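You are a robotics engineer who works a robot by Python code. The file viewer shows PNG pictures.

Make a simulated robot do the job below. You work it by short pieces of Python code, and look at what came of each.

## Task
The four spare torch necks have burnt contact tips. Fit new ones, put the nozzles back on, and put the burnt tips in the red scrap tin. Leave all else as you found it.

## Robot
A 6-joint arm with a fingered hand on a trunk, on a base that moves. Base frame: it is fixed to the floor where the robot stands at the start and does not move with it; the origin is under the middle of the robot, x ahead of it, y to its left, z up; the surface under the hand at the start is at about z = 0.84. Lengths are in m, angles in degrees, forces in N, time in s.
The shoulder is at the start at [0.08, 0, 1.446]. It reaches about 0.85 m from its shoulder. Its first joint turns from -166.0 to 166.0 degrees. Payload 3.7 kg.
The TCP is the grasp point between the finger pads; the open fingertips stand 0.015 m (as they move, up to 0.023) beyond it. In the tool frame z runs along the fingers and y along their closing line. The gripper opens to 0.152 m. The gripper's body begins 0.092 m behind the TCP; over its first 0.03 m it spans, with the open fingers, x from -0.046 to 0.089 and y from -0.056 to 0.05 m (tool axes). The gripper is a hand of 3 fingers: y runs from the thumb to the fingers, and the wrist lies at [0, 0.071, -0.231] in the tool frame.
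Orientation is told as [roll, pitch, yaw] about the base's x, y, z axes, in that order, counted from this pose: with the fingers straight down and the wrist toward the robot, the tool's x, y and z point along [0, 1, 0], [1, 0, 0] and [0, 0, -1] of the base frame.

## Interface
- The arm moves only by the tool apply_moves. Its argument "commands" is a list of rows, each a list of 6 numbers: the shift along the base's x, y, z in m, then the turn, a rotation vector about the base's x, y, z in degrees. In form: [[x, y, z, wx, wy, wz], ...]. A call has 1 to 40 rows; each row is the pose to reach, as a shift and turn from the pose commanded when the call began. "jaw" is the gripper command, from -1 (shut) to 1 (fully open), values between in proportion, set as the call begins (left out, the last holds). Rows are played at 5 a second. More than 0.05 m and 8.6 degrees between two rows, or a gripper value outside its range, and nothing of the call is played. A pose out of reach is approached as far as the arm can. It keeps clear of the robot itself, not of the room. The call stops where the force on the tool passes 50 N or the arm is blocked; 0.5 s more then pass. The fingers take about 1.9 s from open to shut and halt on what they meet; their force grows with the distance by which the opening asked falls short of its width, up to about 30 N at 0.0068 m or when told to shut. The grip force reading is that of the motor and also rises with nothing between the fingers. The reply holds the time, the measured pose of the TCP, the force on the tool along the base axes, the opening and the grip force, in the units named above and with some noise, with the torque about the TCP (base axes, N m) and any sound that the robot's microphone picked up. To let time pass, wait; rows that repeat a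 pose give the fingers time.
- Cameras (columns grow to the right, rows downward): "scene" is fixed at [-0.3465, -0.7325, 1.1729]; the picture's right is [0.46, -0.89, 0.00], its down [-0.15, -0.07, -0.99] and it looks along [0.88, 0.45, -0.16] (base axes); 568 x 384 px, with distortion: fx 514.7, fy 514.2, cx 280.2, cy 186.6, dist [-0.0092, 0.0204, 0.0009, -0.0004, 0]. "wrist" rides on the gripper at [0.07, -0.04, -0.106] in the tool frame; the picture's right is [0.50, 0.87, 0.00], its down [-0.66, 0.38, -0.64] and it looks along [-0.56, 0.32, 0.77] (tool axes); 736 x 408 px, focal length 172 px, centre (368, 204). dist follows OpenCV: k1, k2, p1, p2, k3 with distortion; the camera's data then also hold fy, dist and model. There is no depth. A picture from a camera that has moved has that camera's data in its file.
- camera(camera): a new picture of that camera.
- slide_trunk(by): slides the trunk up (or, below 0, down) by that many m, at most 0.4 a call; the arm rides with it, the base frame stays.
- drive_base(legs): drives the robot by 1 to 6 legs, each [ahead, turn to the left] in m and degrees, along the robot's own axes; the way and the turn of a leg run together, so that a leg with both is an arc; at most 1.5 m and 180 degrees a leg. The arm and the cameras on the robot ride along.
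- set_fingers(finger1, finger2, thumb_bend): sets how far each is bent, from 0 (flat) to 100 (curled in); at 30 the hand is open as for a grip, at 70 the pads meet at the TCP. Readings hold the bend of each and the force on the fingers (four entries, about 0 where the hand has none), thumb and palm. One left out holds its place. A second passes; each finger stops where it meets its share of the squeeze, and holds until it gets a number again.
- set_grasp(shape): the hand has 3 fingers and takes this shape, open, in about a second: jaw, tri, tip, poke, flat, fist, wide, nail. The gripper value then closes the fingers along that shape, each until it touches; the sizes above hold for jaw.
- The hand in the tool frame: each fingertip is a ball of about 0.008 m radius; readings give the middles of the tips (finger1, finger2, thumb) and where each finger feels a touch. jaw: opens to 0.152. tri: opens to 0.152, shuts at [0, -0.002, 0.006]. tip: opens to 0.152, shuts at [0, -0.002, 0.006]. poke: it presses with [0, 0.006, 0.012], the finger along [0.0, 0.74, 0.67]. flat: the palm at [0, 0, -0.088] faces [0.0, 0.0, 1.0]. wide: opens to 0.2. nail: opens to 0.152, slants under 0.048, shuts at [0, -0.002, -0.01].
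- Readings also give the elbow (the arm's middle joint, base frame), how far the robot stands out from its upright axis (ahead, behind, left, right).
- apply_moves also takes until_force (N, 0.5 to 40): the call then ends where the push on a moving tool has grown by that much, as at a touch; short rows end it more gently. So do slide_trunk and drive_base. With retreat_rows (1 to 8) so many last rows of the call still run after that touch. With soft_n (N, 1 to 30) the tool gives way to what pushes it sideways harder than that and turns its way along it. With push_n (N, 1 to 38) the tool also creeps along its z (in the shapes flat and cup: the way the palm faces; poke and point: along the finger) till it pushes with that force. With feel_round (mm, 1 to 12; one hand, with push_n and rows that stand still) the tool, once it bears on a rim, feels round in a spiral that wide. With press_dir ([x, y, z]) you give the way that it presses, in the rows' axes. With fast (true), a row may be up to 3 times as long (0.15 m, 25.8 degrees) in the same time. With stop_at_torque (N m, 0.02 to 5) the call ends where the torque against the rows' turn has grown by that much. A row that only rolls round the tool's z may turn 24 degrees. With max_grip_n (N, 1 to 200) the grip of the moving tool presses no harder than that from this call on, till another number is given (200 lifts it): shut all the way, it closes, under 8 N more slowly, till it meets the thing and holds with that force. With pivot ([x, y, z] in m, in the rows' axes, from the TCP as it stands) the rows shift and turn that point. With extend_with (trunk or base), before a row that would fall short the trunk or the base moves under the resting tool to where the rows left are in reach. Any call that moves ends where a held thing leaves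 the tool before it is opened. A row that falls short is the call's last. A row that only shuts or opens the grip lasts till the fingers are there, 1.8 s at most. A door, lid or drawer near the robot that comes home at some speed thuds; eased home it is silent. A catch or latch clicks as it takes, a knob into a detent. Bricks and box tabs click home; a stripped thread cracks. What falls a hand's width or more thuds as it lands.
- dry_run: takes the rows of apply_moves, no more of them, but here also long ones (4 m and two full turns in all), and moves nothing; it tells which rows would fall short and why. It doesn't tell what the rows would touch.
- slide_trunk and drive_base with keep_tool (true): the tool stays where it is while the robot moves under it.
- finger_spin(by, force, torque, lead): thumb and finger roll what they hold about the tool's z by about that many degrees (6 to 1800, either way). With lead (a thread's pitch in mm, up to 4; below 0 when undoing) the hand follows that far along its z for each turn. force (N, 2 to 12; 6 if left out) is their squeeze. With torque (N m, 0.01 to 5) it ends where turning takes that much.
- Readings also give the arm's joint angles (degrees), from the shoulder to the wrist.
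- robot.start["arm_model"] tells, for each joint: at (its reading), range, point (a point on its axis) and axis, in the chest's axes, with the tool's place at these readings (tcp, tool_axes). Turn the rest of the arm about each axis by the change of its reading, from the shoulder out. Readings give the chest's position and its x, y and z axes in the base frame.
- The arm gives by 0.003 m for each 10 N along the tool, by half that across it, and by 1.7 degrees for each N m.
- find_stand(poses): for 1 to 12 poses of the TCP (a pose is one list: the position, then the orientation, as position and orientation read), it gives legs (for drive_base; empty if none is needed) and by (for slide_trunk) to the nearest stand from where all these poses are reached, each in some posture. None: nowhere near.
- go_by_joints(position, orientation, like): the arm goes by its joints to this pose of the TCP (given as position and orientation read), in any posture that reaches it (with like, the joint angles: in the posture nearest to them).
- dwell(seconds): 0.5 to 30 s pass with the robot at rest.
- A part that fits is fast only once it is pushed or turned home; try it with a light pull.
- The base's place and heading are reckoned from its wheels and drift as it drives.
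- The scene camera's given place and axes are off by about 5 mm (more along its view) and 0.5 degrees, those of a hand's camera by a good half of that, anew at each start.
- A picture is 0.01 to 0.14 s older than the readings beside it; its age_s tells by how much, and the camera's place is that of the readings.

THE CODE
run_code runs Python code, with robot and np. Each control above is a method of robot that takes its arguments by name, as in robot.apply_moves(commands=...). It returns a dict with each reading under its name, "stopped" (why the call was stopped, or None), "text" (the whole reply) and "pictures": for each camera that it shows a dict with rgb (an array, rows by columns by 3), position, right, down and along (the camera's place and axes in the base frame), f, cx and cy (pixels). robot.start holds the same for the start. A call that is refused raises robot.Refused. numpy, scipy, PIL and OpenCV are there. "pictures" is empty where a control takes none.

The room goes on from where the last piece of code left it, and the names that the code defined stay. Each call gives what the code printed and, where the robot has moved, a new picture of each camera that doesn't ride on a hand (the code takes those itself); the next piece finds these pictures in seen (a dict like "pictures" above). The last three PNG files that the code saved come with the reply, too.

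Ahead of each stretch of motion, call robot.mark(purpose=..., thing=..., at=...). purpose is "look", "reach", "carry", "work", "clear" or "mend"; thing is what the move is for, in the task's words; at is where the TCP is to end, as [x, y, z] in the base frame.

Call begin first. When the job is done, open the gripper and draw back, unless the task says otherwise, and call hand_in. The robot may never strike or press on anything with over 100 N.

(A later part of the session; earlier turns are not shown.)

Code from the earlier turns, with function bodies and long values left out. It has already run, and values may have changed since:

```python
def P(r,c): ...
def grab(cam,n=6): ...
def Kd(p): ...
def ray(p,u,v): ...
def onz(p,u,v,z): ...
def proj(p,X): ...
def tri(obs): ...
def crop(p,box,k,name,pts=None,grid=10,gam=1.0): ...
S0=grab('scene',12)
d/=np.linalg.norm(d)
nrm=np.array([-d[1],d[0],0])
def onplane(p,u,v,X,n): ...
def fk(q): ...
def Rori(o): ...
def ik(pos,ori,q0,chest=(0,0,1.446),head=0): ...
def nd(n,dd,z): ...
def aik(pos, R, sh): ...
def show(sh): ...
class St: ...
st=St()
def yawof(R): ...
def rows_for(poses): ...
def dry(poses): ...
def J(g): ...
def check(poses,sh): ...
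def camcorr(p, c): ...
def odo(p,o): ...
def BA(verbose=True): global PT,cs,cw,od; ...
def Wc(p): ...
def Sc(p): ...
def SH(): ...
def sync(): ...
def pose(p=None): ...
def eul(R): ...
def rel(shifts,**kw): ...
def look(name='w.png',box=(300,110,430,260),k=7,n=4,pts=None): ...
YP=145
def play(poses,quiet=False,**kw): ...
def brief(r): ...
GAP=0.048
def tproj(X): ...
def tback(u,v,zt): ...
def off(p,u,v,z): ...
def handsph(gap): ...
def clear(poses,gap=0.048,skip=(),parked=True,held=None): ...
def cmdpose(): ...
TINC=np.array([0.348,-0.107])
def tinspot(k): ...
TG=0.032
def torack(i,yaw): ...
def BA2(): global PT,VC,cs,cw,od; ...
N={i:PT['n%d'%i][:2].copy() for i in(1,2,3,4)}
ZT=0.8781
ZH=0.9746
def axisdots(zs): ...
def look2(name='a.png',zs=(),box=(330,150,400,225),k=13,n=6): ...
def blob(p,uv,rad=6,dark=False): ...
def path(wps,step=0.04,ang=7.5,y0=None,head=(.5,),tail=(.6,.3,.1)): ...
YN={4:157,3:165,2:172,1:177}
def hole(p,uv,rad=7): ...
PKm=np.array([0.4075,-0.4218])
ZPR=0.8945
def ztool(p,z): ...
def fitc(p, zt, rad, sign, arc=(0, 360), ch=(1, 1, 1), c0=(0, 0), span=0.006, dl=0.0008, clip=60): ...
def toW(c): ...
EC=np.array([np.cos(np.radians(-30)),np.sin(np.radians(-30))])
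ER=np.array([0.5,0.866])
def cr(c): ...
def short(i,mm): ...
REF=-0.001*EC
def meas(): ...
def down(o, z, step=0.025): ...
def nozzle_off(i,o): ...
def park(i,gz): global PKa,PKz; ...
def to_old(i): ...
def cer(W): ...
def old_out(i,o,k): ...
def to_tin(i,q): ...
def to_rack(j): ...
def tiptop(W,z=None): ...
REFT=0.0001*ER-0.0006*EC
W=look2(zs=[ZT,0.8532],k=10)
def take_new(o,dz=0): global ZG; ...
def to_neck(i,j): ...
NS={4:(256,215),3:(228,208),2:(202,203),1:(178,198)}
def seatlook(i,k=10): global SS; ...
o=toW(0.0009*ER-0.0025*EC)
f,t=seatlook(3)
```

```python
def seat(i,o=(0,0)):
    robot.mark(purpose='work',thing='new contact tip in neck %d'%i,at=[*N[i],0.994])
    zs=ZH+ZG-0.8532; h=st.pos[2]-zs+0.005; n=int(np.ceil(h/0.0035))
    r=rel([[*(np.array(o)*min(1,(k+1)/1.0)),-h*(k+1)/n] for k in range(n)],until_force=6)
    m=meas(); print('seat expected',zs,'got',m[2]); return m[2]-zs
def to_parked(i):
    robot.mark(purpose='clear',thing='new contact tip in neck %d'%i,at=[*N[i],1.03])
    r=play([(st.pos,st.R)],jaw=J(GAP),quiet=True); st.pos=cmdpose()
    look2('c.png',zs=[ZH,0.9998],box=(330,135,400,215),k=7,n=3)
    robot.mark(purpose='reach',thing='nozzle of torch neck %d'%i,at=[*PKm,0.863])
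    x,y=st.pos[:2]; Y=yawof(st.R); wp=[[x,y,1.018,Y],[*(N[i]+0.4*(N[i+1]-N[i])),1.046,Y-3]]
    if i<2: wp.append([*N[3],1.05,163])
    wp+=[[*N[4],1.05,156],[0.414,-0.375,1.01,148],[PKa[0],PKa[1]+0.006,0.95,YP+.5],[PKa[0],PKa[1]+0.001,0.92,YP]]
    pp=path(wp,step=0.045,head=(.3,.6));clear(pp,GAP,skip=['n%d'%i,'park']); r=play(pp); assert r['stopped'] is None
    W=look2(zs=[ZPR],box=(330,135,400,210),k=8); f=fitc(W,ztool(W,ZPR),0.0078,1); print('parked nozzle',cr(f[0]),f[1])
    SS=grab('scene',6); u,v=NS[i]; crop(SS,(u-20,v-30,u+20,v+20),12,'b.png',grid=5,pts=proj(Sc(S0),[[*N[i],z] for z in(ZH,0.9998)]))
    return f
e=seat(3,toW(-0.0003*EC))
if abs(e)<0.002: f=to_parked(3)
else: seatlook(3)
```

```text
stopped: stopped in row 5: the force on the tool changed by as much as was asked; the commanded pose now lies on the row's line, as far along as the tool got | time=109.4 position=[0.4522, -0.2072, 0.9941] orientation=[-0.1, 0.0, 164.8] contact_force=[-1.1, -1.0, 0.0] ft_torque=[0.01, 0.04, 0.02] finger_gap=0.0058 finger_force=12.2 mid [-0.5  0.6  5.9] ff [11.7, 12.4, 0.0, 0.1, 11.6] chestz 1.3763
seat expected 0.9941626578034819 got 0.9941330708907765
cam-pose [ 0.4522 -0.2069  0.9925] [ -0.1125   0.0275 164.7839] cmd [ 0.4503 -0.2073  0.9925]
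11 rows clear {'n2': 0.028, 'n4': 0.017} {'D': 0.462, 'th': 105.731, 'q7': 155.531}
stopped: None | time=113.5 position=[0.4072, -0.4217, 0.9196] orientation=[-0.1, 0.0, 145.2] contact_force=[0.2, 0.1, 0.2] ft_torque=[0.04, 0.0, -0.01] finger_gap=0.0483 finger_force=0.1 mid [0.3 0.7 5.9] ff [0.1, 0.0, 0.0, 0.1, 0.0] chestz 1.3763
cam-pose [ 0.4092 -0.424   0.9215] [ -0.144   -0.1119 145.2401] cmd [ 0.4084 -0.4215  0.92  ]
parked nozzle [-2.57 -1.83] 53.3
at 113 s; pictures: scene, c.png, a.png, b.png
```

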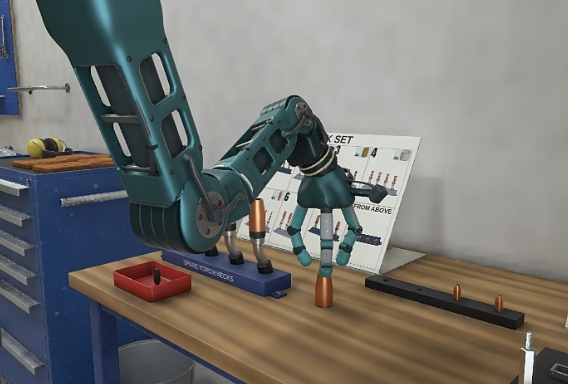

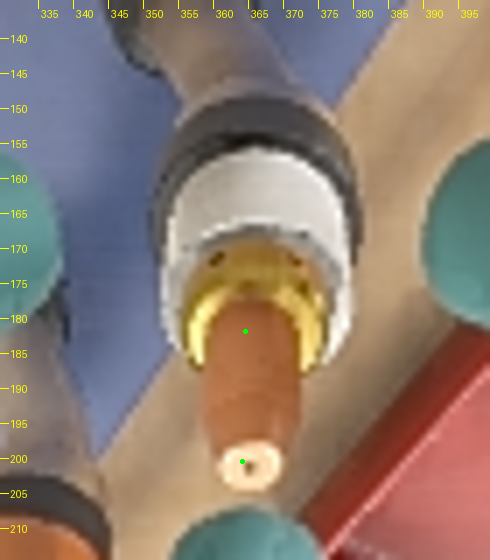

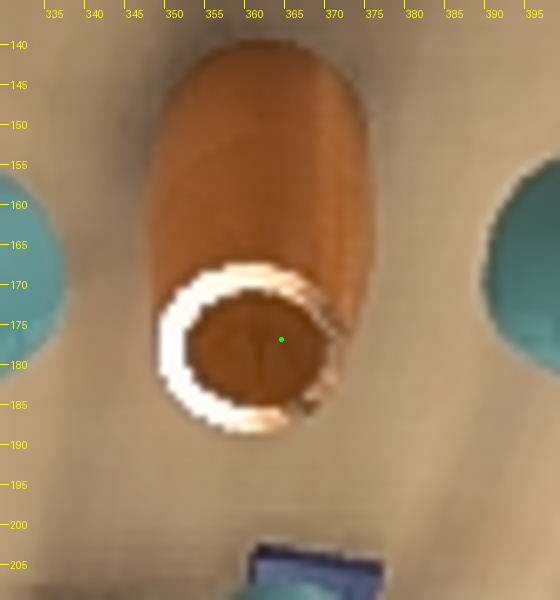

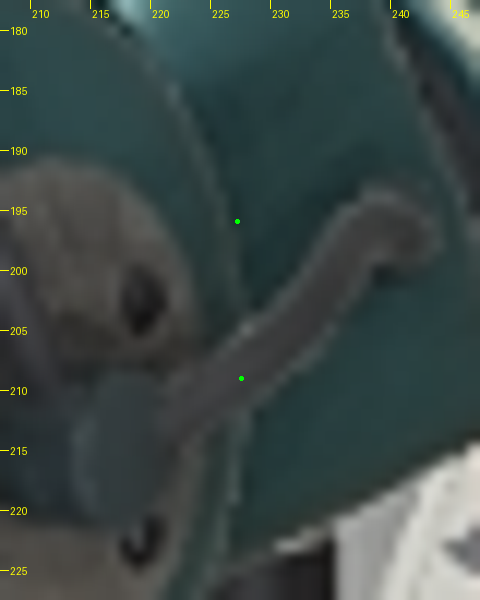

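```python
def noz(W): return fitc(W,0.0265,0.0148,1,arc=(-45,45),ch=(0,0,1),clip=150,span=0.004,c0=REF)
def nozlook(i):
    global SS
    W=look2(zs=[ZH],box=(330,130,400,245),k=8); f=cer(W); t=fitc(W,-0.0305,0.0078,1); b=noz(W)
    print('ceramic',cr(f[0]),f[1],'ring',cr(t[0]),t[1],'bottom',cr(b[0]),b[1])
    SS=grab('scene',8); u,v=NS[i]; crop(SS,(u-20,v-35,u+20,v+25),16,'b.png',grid=5,pts=proj(Sc(S0),[[*N[i],z] for z in(0.9475,ZH,1.012)]))
    return f,t,b
def fetch_nozzle(i,o):
    r=play(down(o,0.863)); p=grab('wrist',3);f=fitc(p,ztool(p,ZPR),0.0078,1);print('at grip',cr(f[0]),f[1]); assert np.linalg.norm(f[0]-REF)<0.0035
    r=rel([[0,0,0]]*2,jaw=-1,max_grip_n=20); assert r['finger_gap']>0.02
    robot.mark(purpose='carry',thing='nozzle of torch neck %d'%i,at=[*N[i],0.974])
    x,y=st.pos[:2]; q=short(i,1.8)
    wp=[[x,y,0.89,YP],[x+.003,y+0.02,0.985,147],[0.42,-0.335,1.052,153]]
    if i<3: wp.append([*N[3],1.062,163])
    if i<2: wp.append([*N[2],1.062,171])
    wp+=[[*(q+0.5*(N[i+1]-N[i])),1.062,YN[i]-3.5],[*(q+0.08*(N[i+1]-N[i])),1.056,YN[i]-.5],[*q,1.04,YN[i]]]
    pp=path(wp,step=0.045,head=(.25,.6));clear(pp,0.03,parked=False,skip=['n%d'%i],held=[(0,0,0.016,0.017)])
    r=play(pp); assert r['stopped'] is None
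    return nozlook(i)
f,t,b=fetch_nozzle(3,toW(-0.0022*ER))
```

```text
stopped: None | time=114.6 position=[0.4078, -0.4218, 0.8628] orientation=[-0.1, -0.1, 145.2] contact_force=[0.8, -0.5, -0.4] ft_torque=[0.02, -0.01, 0.0] finger_gap=0.0483 finger_force=0.1 mid [0.3 0.7 5.9] ff [0.0, 0.0, 0.0, 0.1, 0.1] chestz 1.3763
at grip [-2.32 -0.35] 55.2
stopped: None | time=116.1 position=[0.4079, -0.4219, 0.8627] orientation=[-0.1, 0.0, 145.2] contact_force=[0.4, -1.1, 0.5] mean force=[0.0, -0.21, 0.14] ft_torque=[-0.01, 0.0, -0.02] finger_gap=0.0264 finger_force=14.2 mid [-2.1 -0.6  5.3] ff [10.8, 12.9, 0.0, 0.1, 12.1] chestz 1.3763
12 rows clear {'n2': 0.049, 'n4': 0.02} {'D': 0.464, 'th': 107.191, 'q7': 158.127}
stopped: None | time=119.0 position=[0.4495, -0.2093, 1.0387] orientation=[-0.2, 0.0, 164.7] contact_force=[-0.3, 0.5, -1.6] ft_torque=[0.0, 0.02, 0.04] finger_gap=0.0263 finger_force=19.8 mid [-2.2 -0.2  4.9] ff [15.1, 19.4, 0.0, 0.1, 18.4] chestz 1.3763
cam-pose [ 0.4512 -0.2099  1.0402] [ -0.1886  -0.0839 164.7184] cmd [ 0.4516 -0.2091  1.04  ]
ceramic [ 0.38 -3.4 ] 97.9 ring [-4.21 -4.31] 59.2 bottom [-2.3  -3.45] 34.0
at 119 s; pictures: scene, a.png, b.png
```

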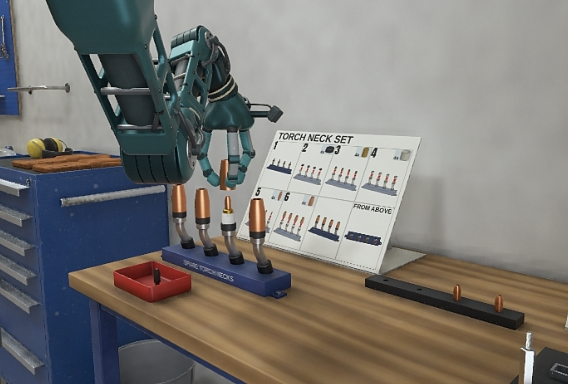

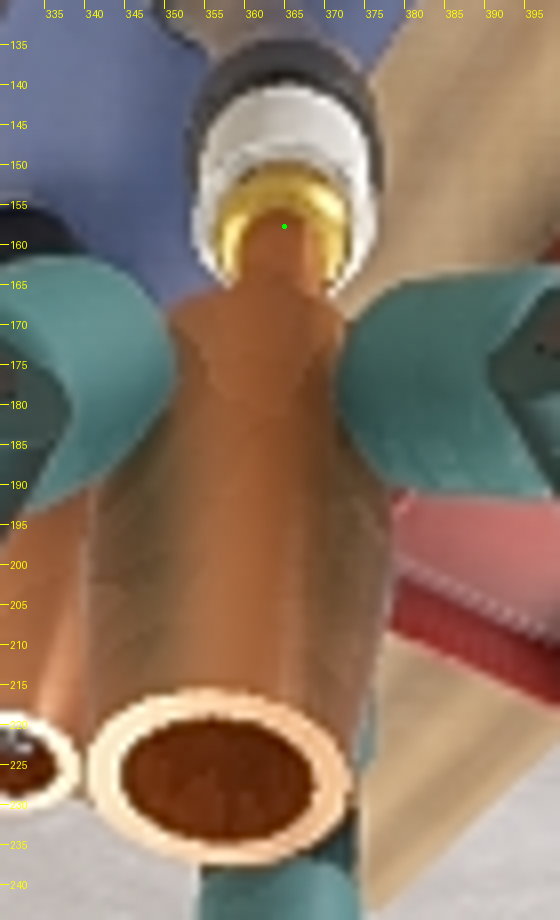

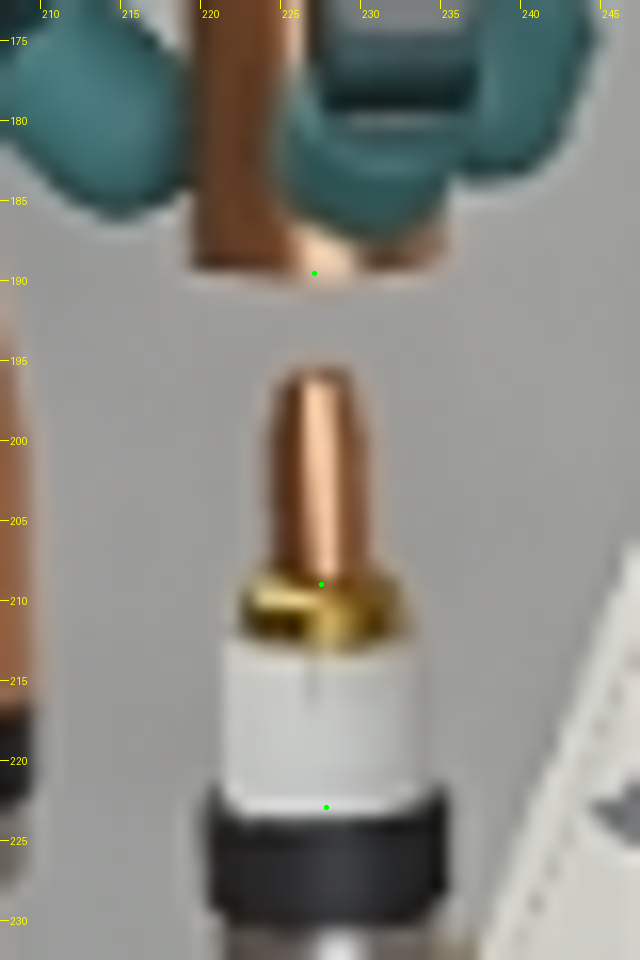

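```python
robot.mark(purpose='work',thing='nozzle onto torch neck 3',at=[*N[3],0.974])
r=play(down(toW(0.0021*ER),0.9985,step=0.018))
f,t,b=nozlook(3)
```

```text
stopped: None | time=120.3 position=[0.4478, -0.2114, 0.9973] orientation=[-0.2, 0.0, 164.7] contact_force=[0.8, -0.1, -1.5] ft_torque=[-0.04, 0.01, 0.0] finger_gap=0.0263 finger_force=20.0 mid [-2.2 -0.5  5.5] ff [14.7, 19.6, 0.1, 0.0, 18.7] chestz 1.3763
cam-pose [ 0.4505 -0.2107  0.9976] [ -0.1357  -0.085  164.6356] cmd [ 0.4496 -0.2097  0.9985]
ceramic [-1.73 -4.5 ] 97.8 ring [-4.2  -4.18] 59.2 bottom [-2.62 -3.61] 81.7
at 120 s; pictures: scene, a.png, b.png
```

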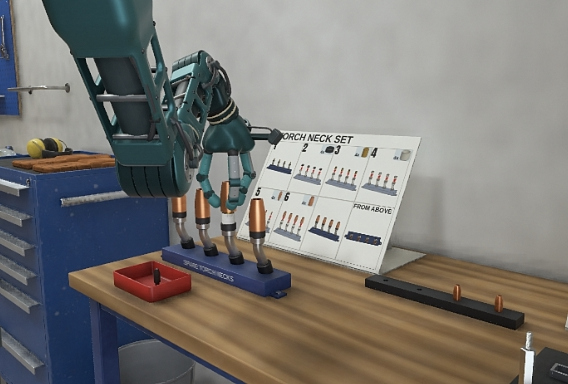

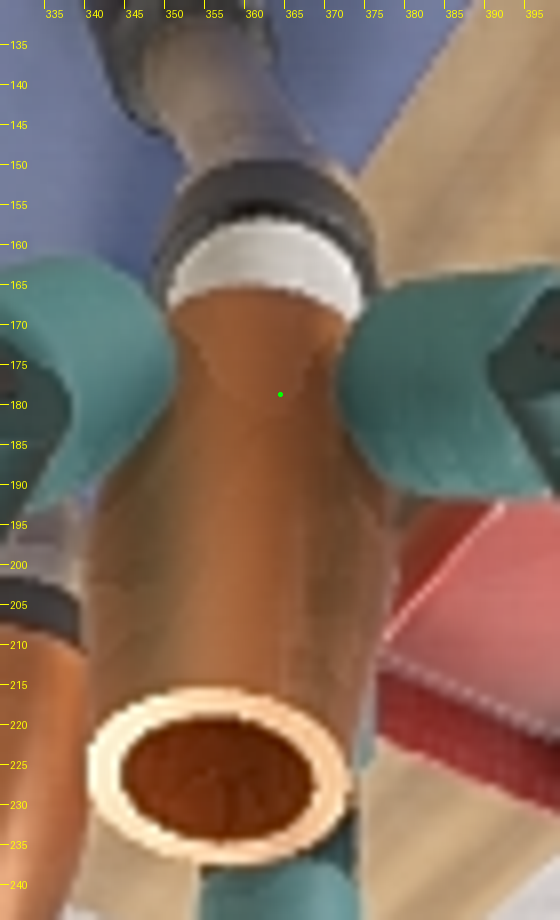

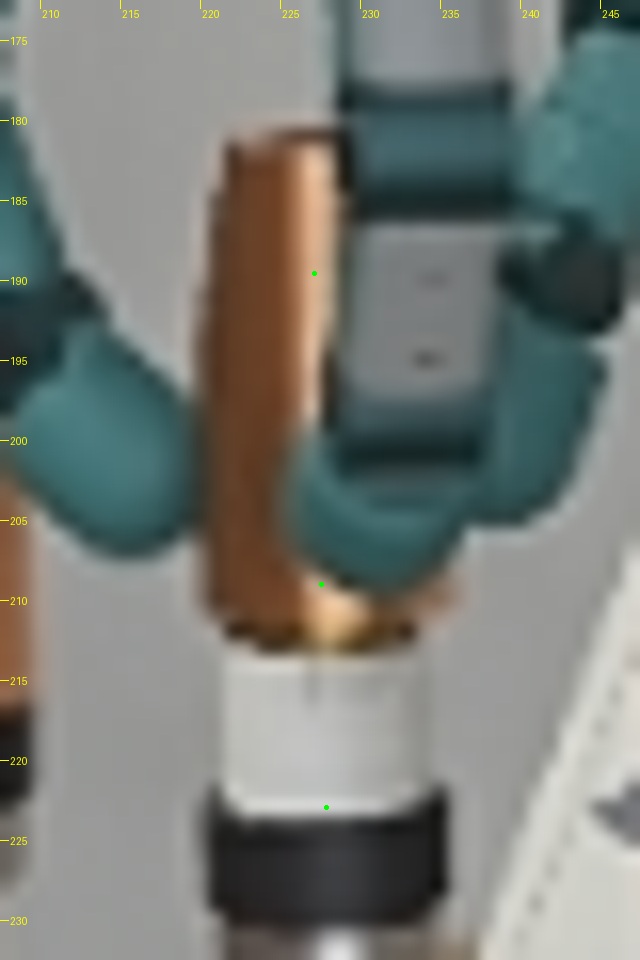

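```python
def push_home(i,o):
    r=rel([[*o,-0.0015]],quiet=True); f=cer(grab('wrist',3)); print('ceramic',cr(f[0]))
    r=rel([[0,0,0]]*3,push_n=16,feel_round=2); print([l for l in r['text'].split('\n') if 'first touch' in l])
    look2(zs=[],box=(330,130,400,245),k=8,n=3)
    SS=grab('scene',6); u,v=NS[i]; crop(SS,(u-20,v-35,u+20,v+25),14,'b.png',grid=5,pts=proj(Sc(S0),[[*N[i],z] for z in(0.9475,1.0052)]))
    return r
r=push_home(3,toW(0.0005*ER-0.0008*EC))
```

```text
ceramic [-2.93 -3.66]
stopped: stopped in row 3: it sank and bears again, or is held from two sides; the commanded pose is now the measured one | time=125.7 position=[0.4485, -0.2096, 0.9731] orientation=[-0.7, 0.1, 165.0] contact_force=[-1.2, -1.5, 2.1] mean force=[-0.03, -0.38, 4.8] ft_torque=[-0.03, 0.0, -0.04] finger_gap=0.0263 finger_force=20.1 mid [-1.7 -0.6  4.6] ff [12.1, 21.3, 0.0, 0.0, 20.9] chestz 1.3762
   >> heard: snap
['the tool went since the first touch: [0.0006, -0.0003, -0.0075]']
cam-pose [ 0.4487 -0.2111  0.9744] [ -0.807    0.0882 165.1212] cmd [ 0.4489 -0.209   0.9738]
at 126 s; pictures: scene, a.png, b.png
```

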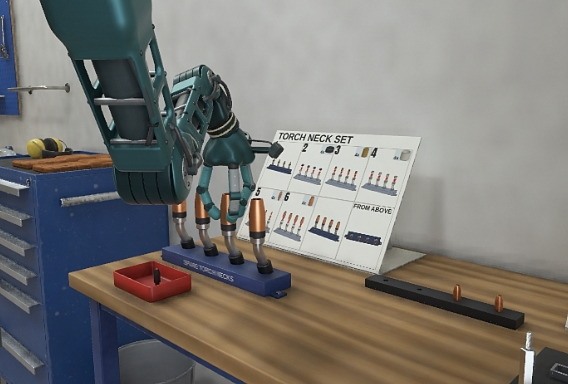

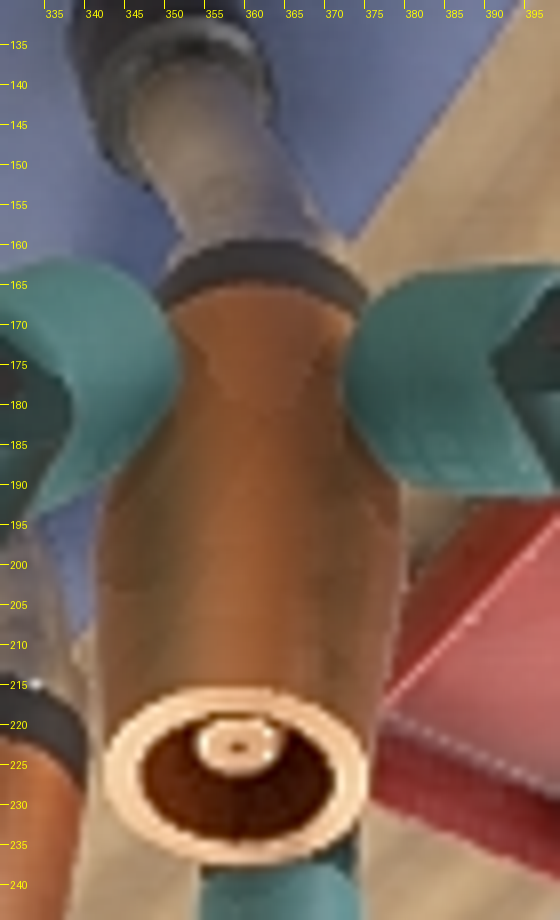

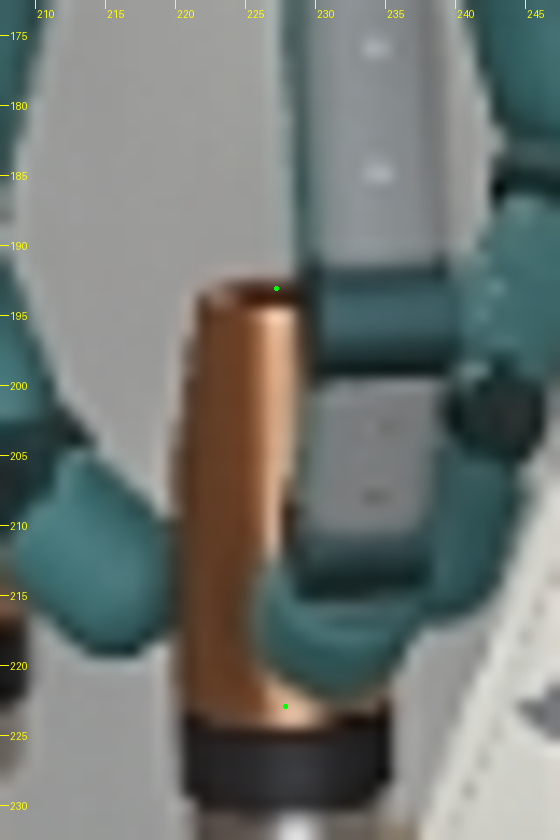

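```python
def next_neck(i):
    o=np.array(st.last['orientation']);o2=eul(pose()[1]); o2[2]=o[2]+((o2[2]-o[2]+180)%360-180); st.R=Rori((o+o2)/2)
    robot.mark(purpose='clear',thing='nozzle of torch neck %d'%(i+1),at=[*N[i+1],1.03])
    r=play([(st.pos,st.R)],jaw=J(GAP),quiet=True); st.pos=cmdpose()
    robot.mark(purpose='reach',thing='nozzle of torch neck %d'%i,at=[*N[i],0.974])
    x,y=st.pos[:2]; q=short(i,1.5); v=(N[i]-SH()[:2]);v/=np.linalg.norm(v); q=q-v*0.001
    pp=path([[x,y,1.018,YN[i+1]],[(x+N[i][0])/2,(y+N[i][1])/2,1.046,(YN[i]+YN[i+1])/2],[*(q+0.08*(N[i+1]-N[i])),1.042,YN[i]-.5],[*q,1.028,YN[i]]],head=(.3,.6));clear(pp,GAP,skip=['n%d'%i,'n%d'%(i+1)],parked=False)
    r=play(pp); assert r['stopped'] is None
    W=look2(zs=[1.0052],box=(330,135,400,210),k=8);f=fitc(W,ztool(W,1.0052),0.0078,1);print(cr(f[0]),f[1]); return f
f=next_neck(2)
```

```text
7 rows clear {'n1': 0.04, 'n4': 0.019} {'D': 0.503, 'th': 97.371, 'q7': 152.322}
stopped: None | time=129.0 position=[0.4745, -0.1308, 1.0293] orientation=[-0.1, -0.2, 172.2] contact_force=[-0.1, 0.2, -0.2] ft_torque=[-0.01, 0.0, -0.06] finger_gap=0.0491 finger_force=0.0 mid [-0.   0.1  5.8] ff [0.1, 0.0, 0.0, 0.0, 0.0] chestz 1.3763
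cam-pose [ 0.4766 -0.1323  1.0303] [ -0.0208  -0.1876 172.2401] cmd [ 0.4737 -0.133   1.028 ]
[ 1.4  -2.71] 58.5
at 129 s; pictures: scene, a.png
```

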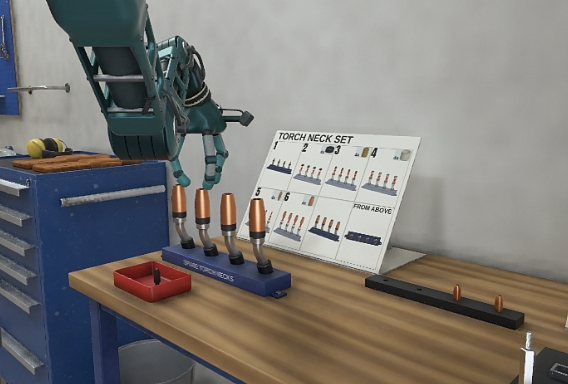

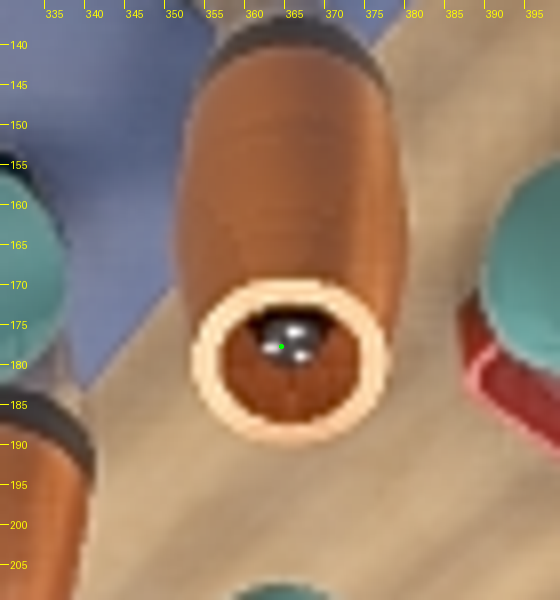

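```python
def nozzle_off(i,o):
    r=play(down(o,0.9745))
    p=grab('wrist',3);f=fitc(p,ztool(p,1.0052),0.0078,1);print('at grip',cr(f[0]),f[1])
    e=f[0]-REF; assert np.linalg.norm(e)<0.004
    o=toW(e)*0.5 if np.linalg.norm(e)>0.0015 else (0,0)
    r=rel([[*o,0]]*(5 if np.any(o) else 2),jaw=-1,max_grip_n=20); assert r['finger_gap']>0.02
    gz=meas()[2]
    robot.mark(purpose='work',thing='nozzle of torch neck %d'%i,at=[*N[i],1.045])
    r=rel([[0,0,z] for z in(.003,.006,.009,.014,.026,.044,.060,.070)]); assert r['stopped'] is None and r['finger_gap']>0.02
    look2('c.png',zs=[ZH],box=(330,130,400,245),k=6,n=2)
    return gz
def park(i,gz):
    robot.mark(purpose='carry',thing='nozzle of torch neck %d'%i,at=[*PKm,0.863])
    zp=gz-0.1112
    wp=[[*(N[k]-nrm[:2]*0.004),1.06,YN[k]-1] for k in range(i+1,5)]
    wp+=[[0.413,-0.38,1.015,148],[*PKm,0.915,YP],[*PKm,zp+0.007,YP]]
    pp=path(wp,step=0.045);clear(pp,0.03,skip=['n%d'%i],parked=False,held=[(0,0,0.016,0.017)])
    r=play(pp); assert r['stopped'] is None
    r=rel([[0,0,-0.004],[0,0,-0.008],[0,0,-0.012]],until_force=2.5); assert r['stopped']
    global PKa,PKz; m=meas();PKz=m[2]; p=grab('wrist',3);f=fitc(p,-0.0305,0.0078,1); PKa=m[:2]+toW(f[0]-REF)*0.7;print('parked at',m,PKa,cr(f[0]))
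def to_old(i):
    robot.mark(purpose='clear',thing='nozzle of torch neck %d'%i,at=[*PKm,0.925])
    r=play([(st.pos,st.R)],jaw=J(GAP),quiet=True); st.pos=cmdpose()
    robot.mark(purpose='reach',thing='burnt contact tip of neck %d'%i,at=[*N[i],0.994])
    x,y=st.pos[:2]; wp=[[x,y,0.925,YP],[0.414,-0.39,1.01,148]]+[[*N[k],1.052,YN[k]-1] for k in range(4,i,-1)]
    q=short(i,1.2); wp+=[[*(q+0.12*(N[i+1]-N[i])),1.045,YN[i]-1],[*q,1.021,YN[i]]]
    pp=path(wp,step=0.045);clear(pp,GAP,skip=['n%d'%i,'park']); r=play(pp); assert r['stopped'] is None
    W=look2(zs=[ZH,0.9998],box=(330,135,400,210),k=8); f=cer(W); print('ceramic',cr(f[0]),f[1]); return f
gz=nozzle_off(2,toW(0.0003*ER-0.0014*EC)); park(2,gz); f=to_old(2)
```

```text
stopped: None | time=130.1 position=[0.4738, -0.1322, 0.9753] orientation=[-0.1, -0.2, 172.2] contact_force=[0.8, -0.5, 0.2] ft_torque=[0.01, 0.01, 0.02] finger_gap=0.0491 finger_force=0.0 mid [-0.   0.1  5.8] ff [0.0, 0.0, 0.0, 0.1, 0.0] chestz 1.3763
at grip [-0.11 -2.1 ] 53.9
stopped: None | time=131.8 position=[0.4734, -0.1324, 0.975] orientation=[-0.1, -0.2, 172.3] contact_force=[0.0, 0.5, 0.7] mean force=[0.07, -0.05, -0.11] ft_torque=[0.02, 0.04, 0.08] finger_gap=0.0266 finger_force=14.0 mid [-0.5 -0.1  5.2] ff [8.2, 9.2, 0.0, 0.0, 8.8] chestz 1.3763
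stopped: None | time=133.9 position=[0.4732, -0.1322, 1.0447] orientation=[-0.1, -0.2, 172.2] contact_force=[0.0, -0.1, -1.3] ft_torque=[-0.02, 0.04, -0.03] finger_gap=0.0262 finger_force=19.6 mid [-1.   0.1  5.5] ff [17.0, 18.1, 0.0, 0.1, 18.2] chestz 1.3763
   >> heard: pop
cam-pose [ 0.4751 -0.1318  1.0452] [ -0.0311  -0.27   172.2427] cmd [ 0.4729 -0.1318  1.0445]
12 rows clear {'n3': 0.021, 'n4': 0.019} {'D': 0.484, 'th': 107.623, 'q7': 156.71}
stopped: None | time=136.8 position=[0.409, -0.422, 0.8703] orientation=[0.1, 0.0, 144.8] contact_force=[-0.5, 0.1, -1.0] ft_torque=[-0.01, -0.01, 0.01] finger_gap=0.0262 finger_force=19.8 mid [-0.7 -0.4  5.3] ff [16.7, 18.2, 0.0, 0.0, 18.1] chestz 1.3763
stopped: stopped in row 3: the force on the tool changed by as much as was asked; the commanded pose now lies on the row's line, as far along as the tool got | time=138.1 position=[0.408, -0.4237, 0.8627] orientation=[0.1, 0.0, 144.8] contact_force=[0.7, -0.6, 0.3] ft_torque=[-0.02, -0.02, 0.01] finger_gap=0.0266 finger_force=20.3 mid [-0.7 -0.4  5.3] ff [17.1, 18.7, 0.0, 0.0, 18.6] chestz 1.3763
parked at [ 0.4084 -0.4235  0.8631] [ 0.409  -0.4236] [-0.77 -0.89]
13 rows clear {'n1': 0.037, 'n3': 0.028, 'n4': 0.022} {'D': 0.506, 'th': 105.999, 'q7': 157.06}
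stopped: None | time=142.6 position=[0.4716, -0.1316, 1.0208] orientation=[0.2, 0.1, 171.8] contact_force=[0.6, 0.2, -0.2] ft_torque=[0.02, 0.0, 0.05] finger_gap=0.0493 finger_force=0.1 mid [-0.3  0.2  5.8] ff [0.0, 0.0, 0.0, 0.1, 0.0] chestz 1.3763
cam-pose [ 0.474  -0.1333  1.0213] [  0.1185   0.1453 171.8074] cmd [ 0.4745 -0.1323  1.021 ]
ceramic [-1.07 -2.23] 102.3
at 143 s; pictures: scene, c.png, a.png
```

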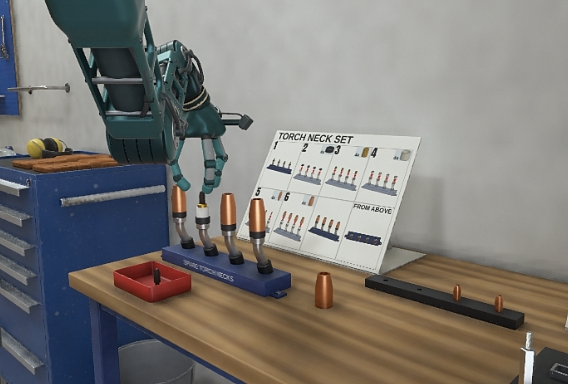

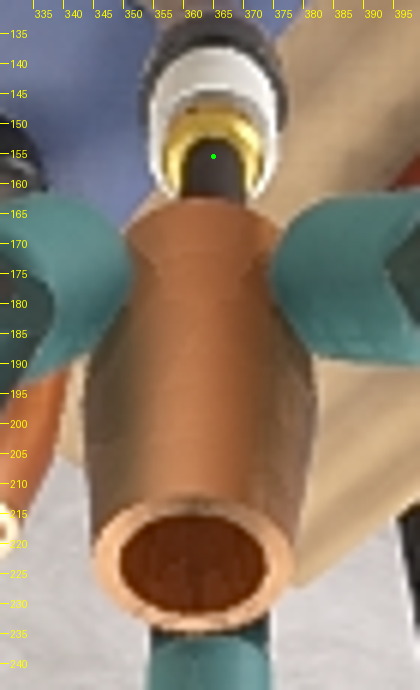

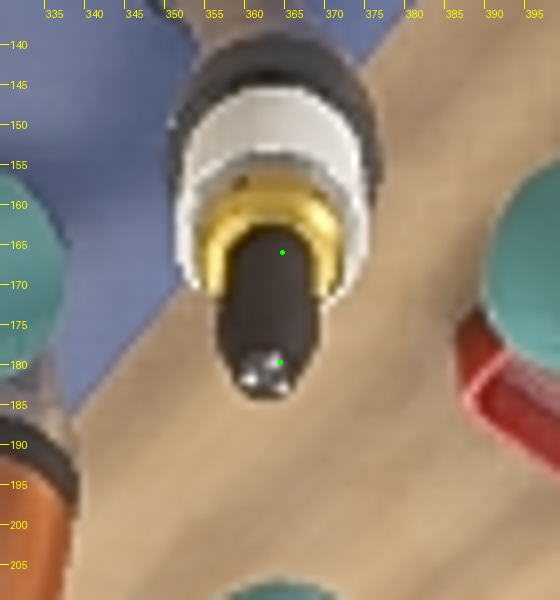

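```python
def tinspot(k): return TINC+d[:2]*[0.027,0.009,-0.021,-0.021][k]
def to_tin(i,q,z=0.881):
    x,y=st.pos[:2];Y=yawof(st.R);a=np.array([x,y]);
    pp=path([[*(a+0.3*(q-a)),1.035,Y-2],[*(a+0.87*(q-a)),0.985,(Y+2*155)/3],[*q,0.92,155],[*q,z,155]],step=0.045);clear(pp,0.012,skip=['n%d'%i])
    r=play(pp); assert r['stopped'] is None
    robot.mark(purpose='clear',thing='burnt contact tip of neck %d'%i,at=[*q,0.91])
    r=play([(st.pos,st.R)],jaw=J(TG))
    look('c.png',box=(260,50,480,290),k=4,n=2)
q=old_out(2,toW(f[0]-REF)*0.6,2); to_tin(2,q); f=to_rack(3)
```

```text
at grip [ 0.21 -0.6 ] 97.0
stopped: None | time=145.6 position=[0.4725, -0.1306, 0.9947] orientation=[0.1, 0.2, 171.8] contact_force=[2.9, -0.7, -0.3] mean force=[1.37, -0.02, -0.17] ft_torque=[0.01, -0.05, 0.04] finger_gap=0.014 finger_force=10.3 mid [0.1 1.2 3.8] ff [4.5, 4.4, 0.0, 0.0, 7.3] chestz 1.3751
stopped: None | time=146.8 position=[0.4728, -0.1325, 1.0252] orientation=[0.1, 0.2, 171.8] contact_force=[0.5, -0.6, 0.1] ft_torque=[0.02, 0.03, 0.01] finger_gap=0.0136 finger_force=9.7 mid [0.3 1.6 3.8] ff [5.6, 4.6, 0.1, 0.1, 5.6] chestz 1.3768
cam-pose [ 0.4751 -0.1331  1.0257] [ -0.0826   0.1837 171.9409] cmd [ 0.4748 -0.1314  1.0248]
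8 rows clear {'n1': 0.05, 'n3': 0.048} {'D': 0.511, 'th': 100.027, 'q7': 148.673}
stopped: None | time=148.7 position=[0.3532, -0.085, 0.881] orientation=[0.3, 0.1, 155.4] contact_force=[1.0, -0.3, -0.5] ft_torque=[0.0, 0.02, 0.01] finger_gap=0.0136 finger_force=9.7 mid [0.2 1.9 3.8] ff [5.5, 4.5, 0.0, 0.1, 5.4] chestz 1.3768
stopped: None | time=150.1 position=[0.3535, -0.0853, 0.8815] orientation=[0.3, 0.2, 155.4] contact_force=[0.5, 0.0, -0.3] mean force=[-0.09, 0.08, -0.1] ft_torque=[0.0, -0.02, 0.06] finger_gap=0.031 finger_force=0.1 mid [ 0.3 -0.   5.8] ff [0.1, 0.0, 0.1, 0.1, 0.0] chestz 1.3768
cam-pose [ 0.3548 -0.0867  0.88  ] [  0.1604   0.1896 155.3949] cmd [ 0.3539 -0.0869  0.881 ]
17 rows clear {'n2': 0.042, 'n3': 0.029, 'n4': 0.032} {'D': 0.572, 'th': 107.654, 'q7': 155.859}
stopped: None | time=154.1 position=[0.4949, -0.6219, 0.8996] orientation=[0.1, 0.0, 130.1] contact_force=[0.3, 0.6, 0.1] ft_torque=[-0.03, -0.03, -0.01] finger_gap=0.031 finger_force=0.0 mid [ 0.3 -0.   5.8] ff [0.1, 0.0, 0.0, 0.1, 0.0] chestz 1.3768
cam-pose [ 0.4967 -0.6227  0.9001] [ -0.0775   0.0114 130.249 ] cmd [ 0.4951 -0.621   0.9   ]
tip [2.88 2.19] 74.5
at 154 s; pictures: scene, b.png, c.png, a.png
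```

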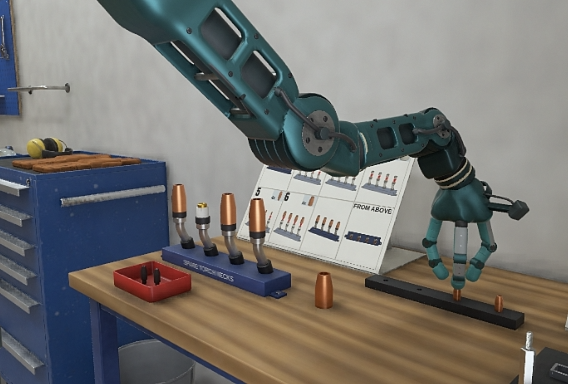

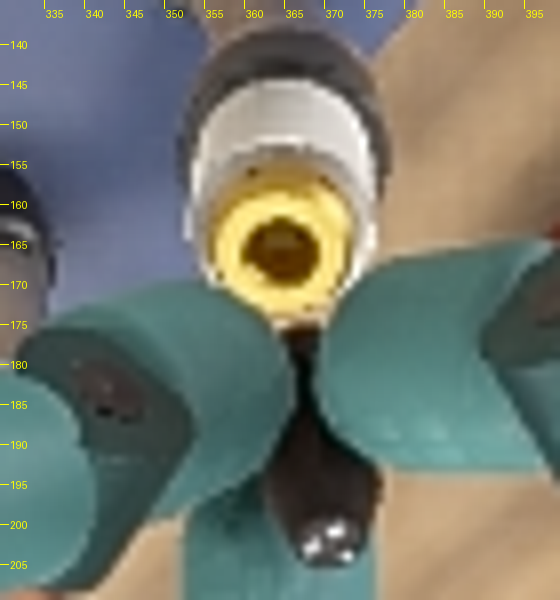

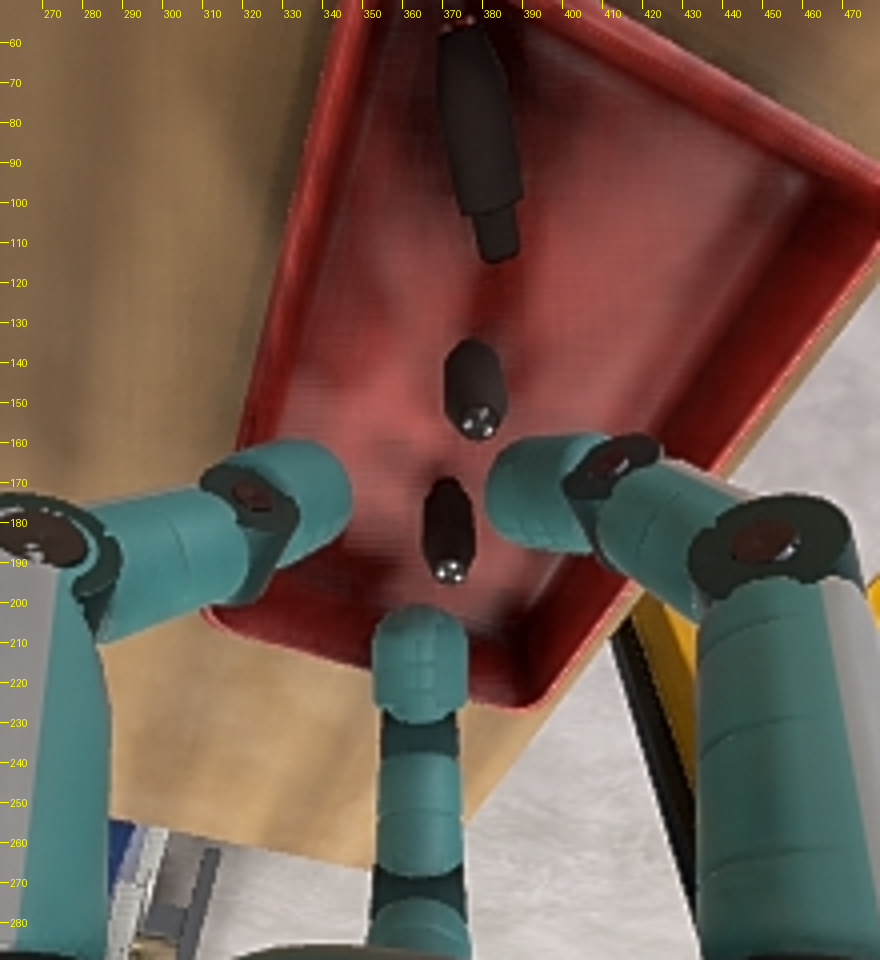

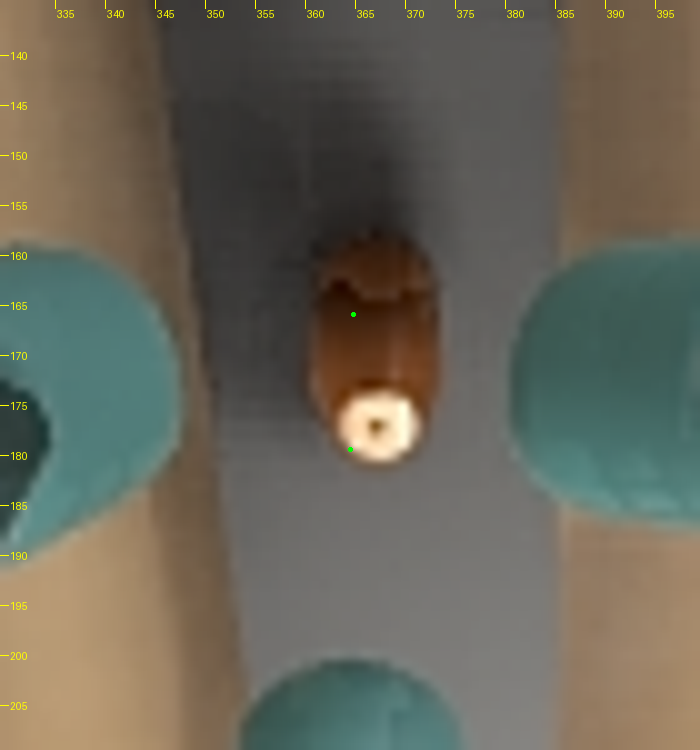

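```python
r=play(down(toW(f[0]-REFT)*0.95,0.8722))
W=look2(zs=[ZT,0.8532],k=10); f=tiptop(W); print('tip',cr(f[0]),f[1],cr(f[0]-REFT))
```

```text
stopped: None | time=155.0 position=[0.4913, -0.6226, 0.8725] orientation=[0.1, 0.0, 130.1] contact_force=[-0.4, 0.3, -0.4] ft_torque=[0.03, -0.01, -0.02] finger_gap=0.031 finger_force=0.1 mid [ 0.3 -0.   5.8] ff [0.0, 0.1, 0.0, 0.1, 0.1] chestz 1.3768
cam-pose [ 0.4931 -0.6251  0.8727] [ -0.0516  -0.006  130.0784] cmd [ 0.4917 -0.6225  0.8722]
tip [ 0.25 -1.58] 65.1 [ 0.15 -0.98]
at 155 s; pictures: scene, a.png
```

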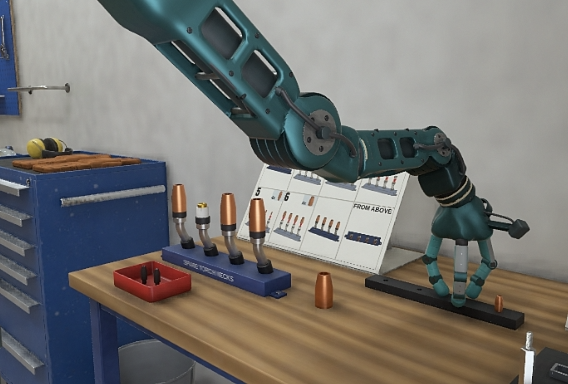

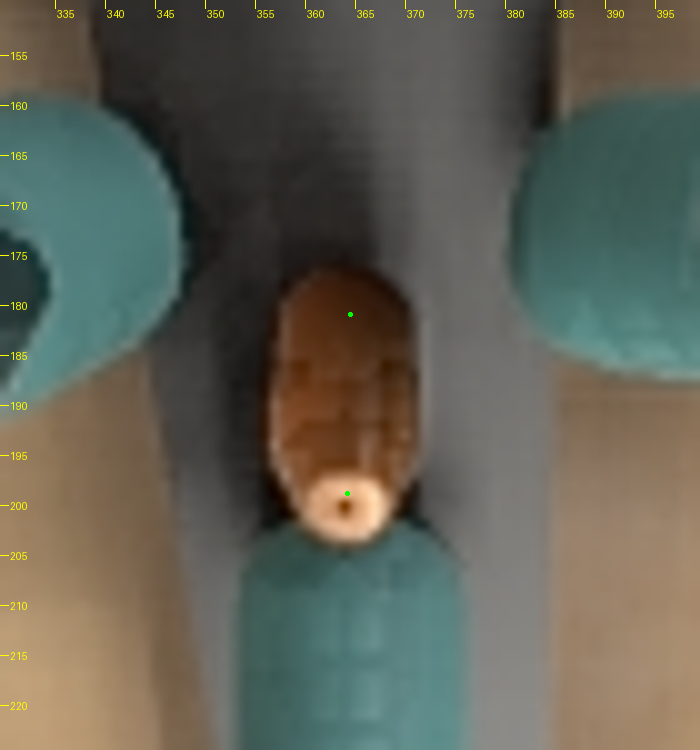

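```python
def take_new(o=(0,0),dz=0):
    global ZG
    r=rel([[*o,dz]]*(6 if np.any(o) else 1),jaw=-1,max_grip_n=7)
    ZG=meas()[2]; W=look2('c.png',zs=[ZT,0.8532],k=7); f=tiptop(W); print('held tip',cr(f[0]),f[1],'ZG',ZG); assert r['finger_force']>2
def to_neck(i,j):
    robot.mark(purpose='carry',thing='new contact tip',at=[*N[i],0.994])
    x,y=st.pos[:2];Y=yawof(st.R); q=short(i,1.8)
    wp=[[x,y,0.89,Y],[x-0.006,y+0.035,0.955,Y+3],[0.462,-0.42,1.04,146],[*(N[4]+nrm[:2]*0.025),1.06,156]]
    if i<3: wp.append([*(N[i+1]+nrm[:2]*0.008),1.06,YN[i+1]])
    wp+=[[*(q+0.14*(N[i+1]-N[i])),1.052,YN[i]-1],[*q,1.028,YN[i]]]
    pp=path(wp,step=0.045,head=(.15,.35,.7));clear(pp,0.012,skip=['n%d'%i],held=[(0,0,0.022,0.006)])
    r=play(pp,max_grip_n=12); assert r['stopped'] is None and r['finger_force']>5
    return seatlook(i)
take_new(); f,t=to_neck(2,3)
```

```text
stopped: None | time=156.3 position=[0.4908, -0.6241, 0.8722] orientation=[0.0, 0.0, 130.1] contact_force=[0.5, 0.4, 0.8] mean force=[0.28, -0.11, 0.55] ft_torque=[0.02, 0.0, -0.01] finger_gap=0.0045 finger_force=5.5 mid [0.7 1.2 7.2] ff [1.9, 3.1, 0.0, 0.0, 3.0] chestz 1.3768
cam-pose [ 0.4929 -0.6246  0.8732] [  0.0203  -0.0433 130.1923] cmd [ 0.4917 -0.6225  0.8722]
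held tip [ 1.84 -0.58] 68.3 ZG 0.8727027713719869
17 rows clear {'n1': 0.05, 'n3': 0.026, 'n4': 0.032} {'D': 0.579, 'th': 103.964, 'q7': 158.129}
stopped: None | time=160.2 position=[0.4741, -0.1308, 1.0279] orientation=[0.2, 0.1, 172.2] contact_force=[-0.5, -1.0, -0.2] ft_torque=[-0.01, 0.01, -0.01] finger_gap=0.0048 finger_force=8.6 mid [-0.   1.1  6.3] ff [8.1, 9.5, 0.0, 0.0, 9.6] chestz 1.3768
cam-pose [ 0.4767 -0.1311  1.0289] [  0.1018   0.0324 172.1738] cmd [ 0.4747 -0.1329  1.028 ]
ceramic [ 1.56 -2.89] 96.8 tip top [ 1.37 -1.62] 60.3
at 160 s; pictures: scene, c.png, a.png, b.png
```

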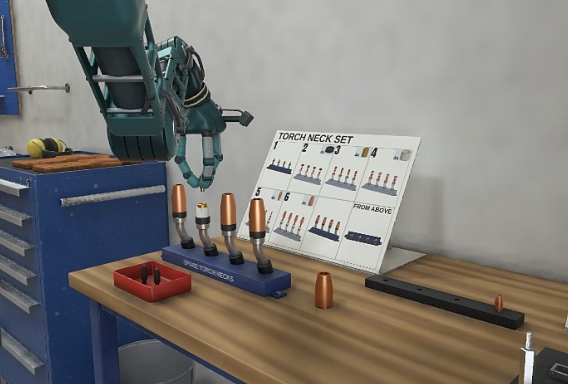

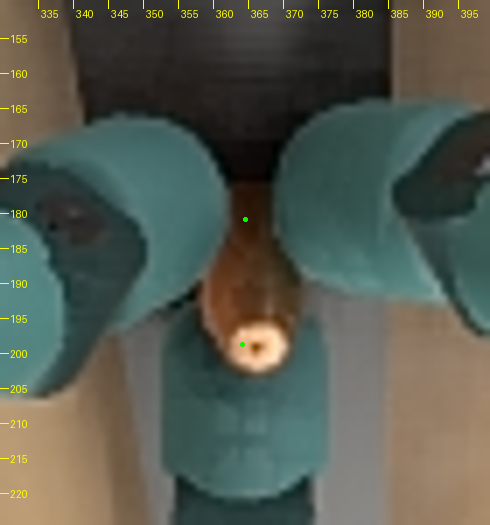

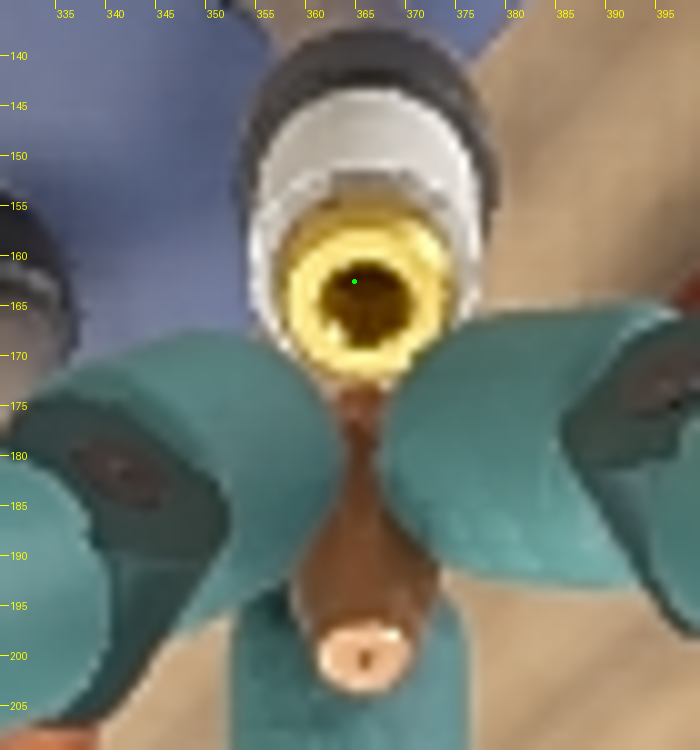

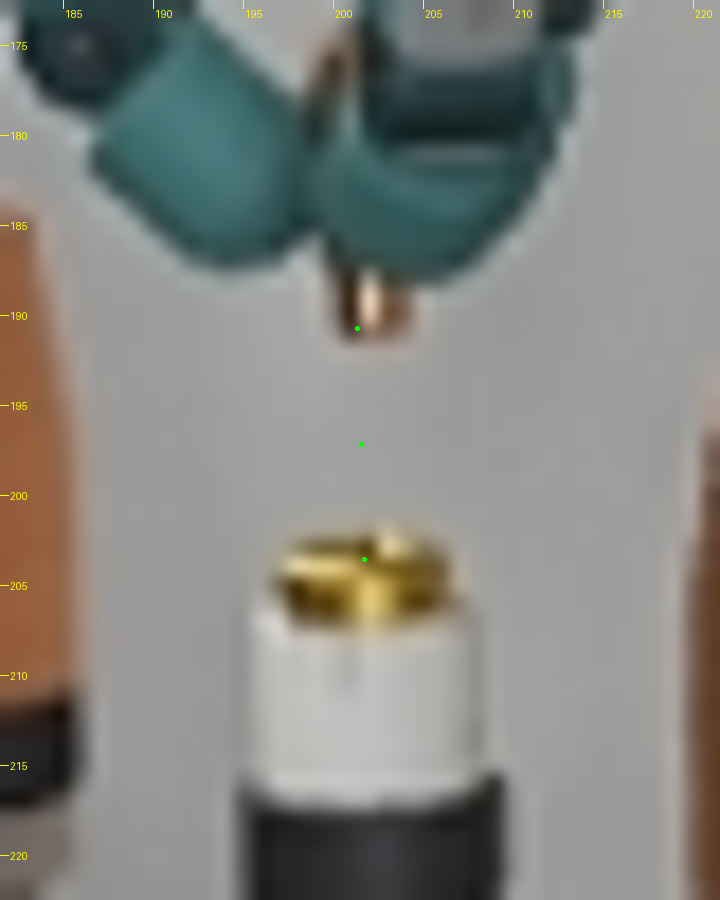

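```python
r=play(down(toW(0.0006*ER-0.0016*EC),1.006,step=0.012))
f,t=seatlook(2)
```

```text
stopped: None | time=161.2 position=[0.4735, -0.1299, 1.0056] orientation=[0.2, 0.0, 172.3] contact_force=[0.2, 0.2, -0.3] ft_torque=[0.0, -0.01, 0.01] finger_gap=0.0048 finger_force=8.4 mid [-0.   1.1  6.3] ff [8.0, 9.5, 0.0, 0.0, 9.5] chestz 1.3768
cam-pose [ 0.4754 -0.1313  1.006 ] [  0.0852  -0.0551 172.25  ] cmd [ 0.4736 -0.1316  1.006 ]
ceramic [ 1.05 -1.81] 96.2 tip top [ 1.36 -1.62] 58.8
at 161 s; pictures: scene, a.png, b.png
```

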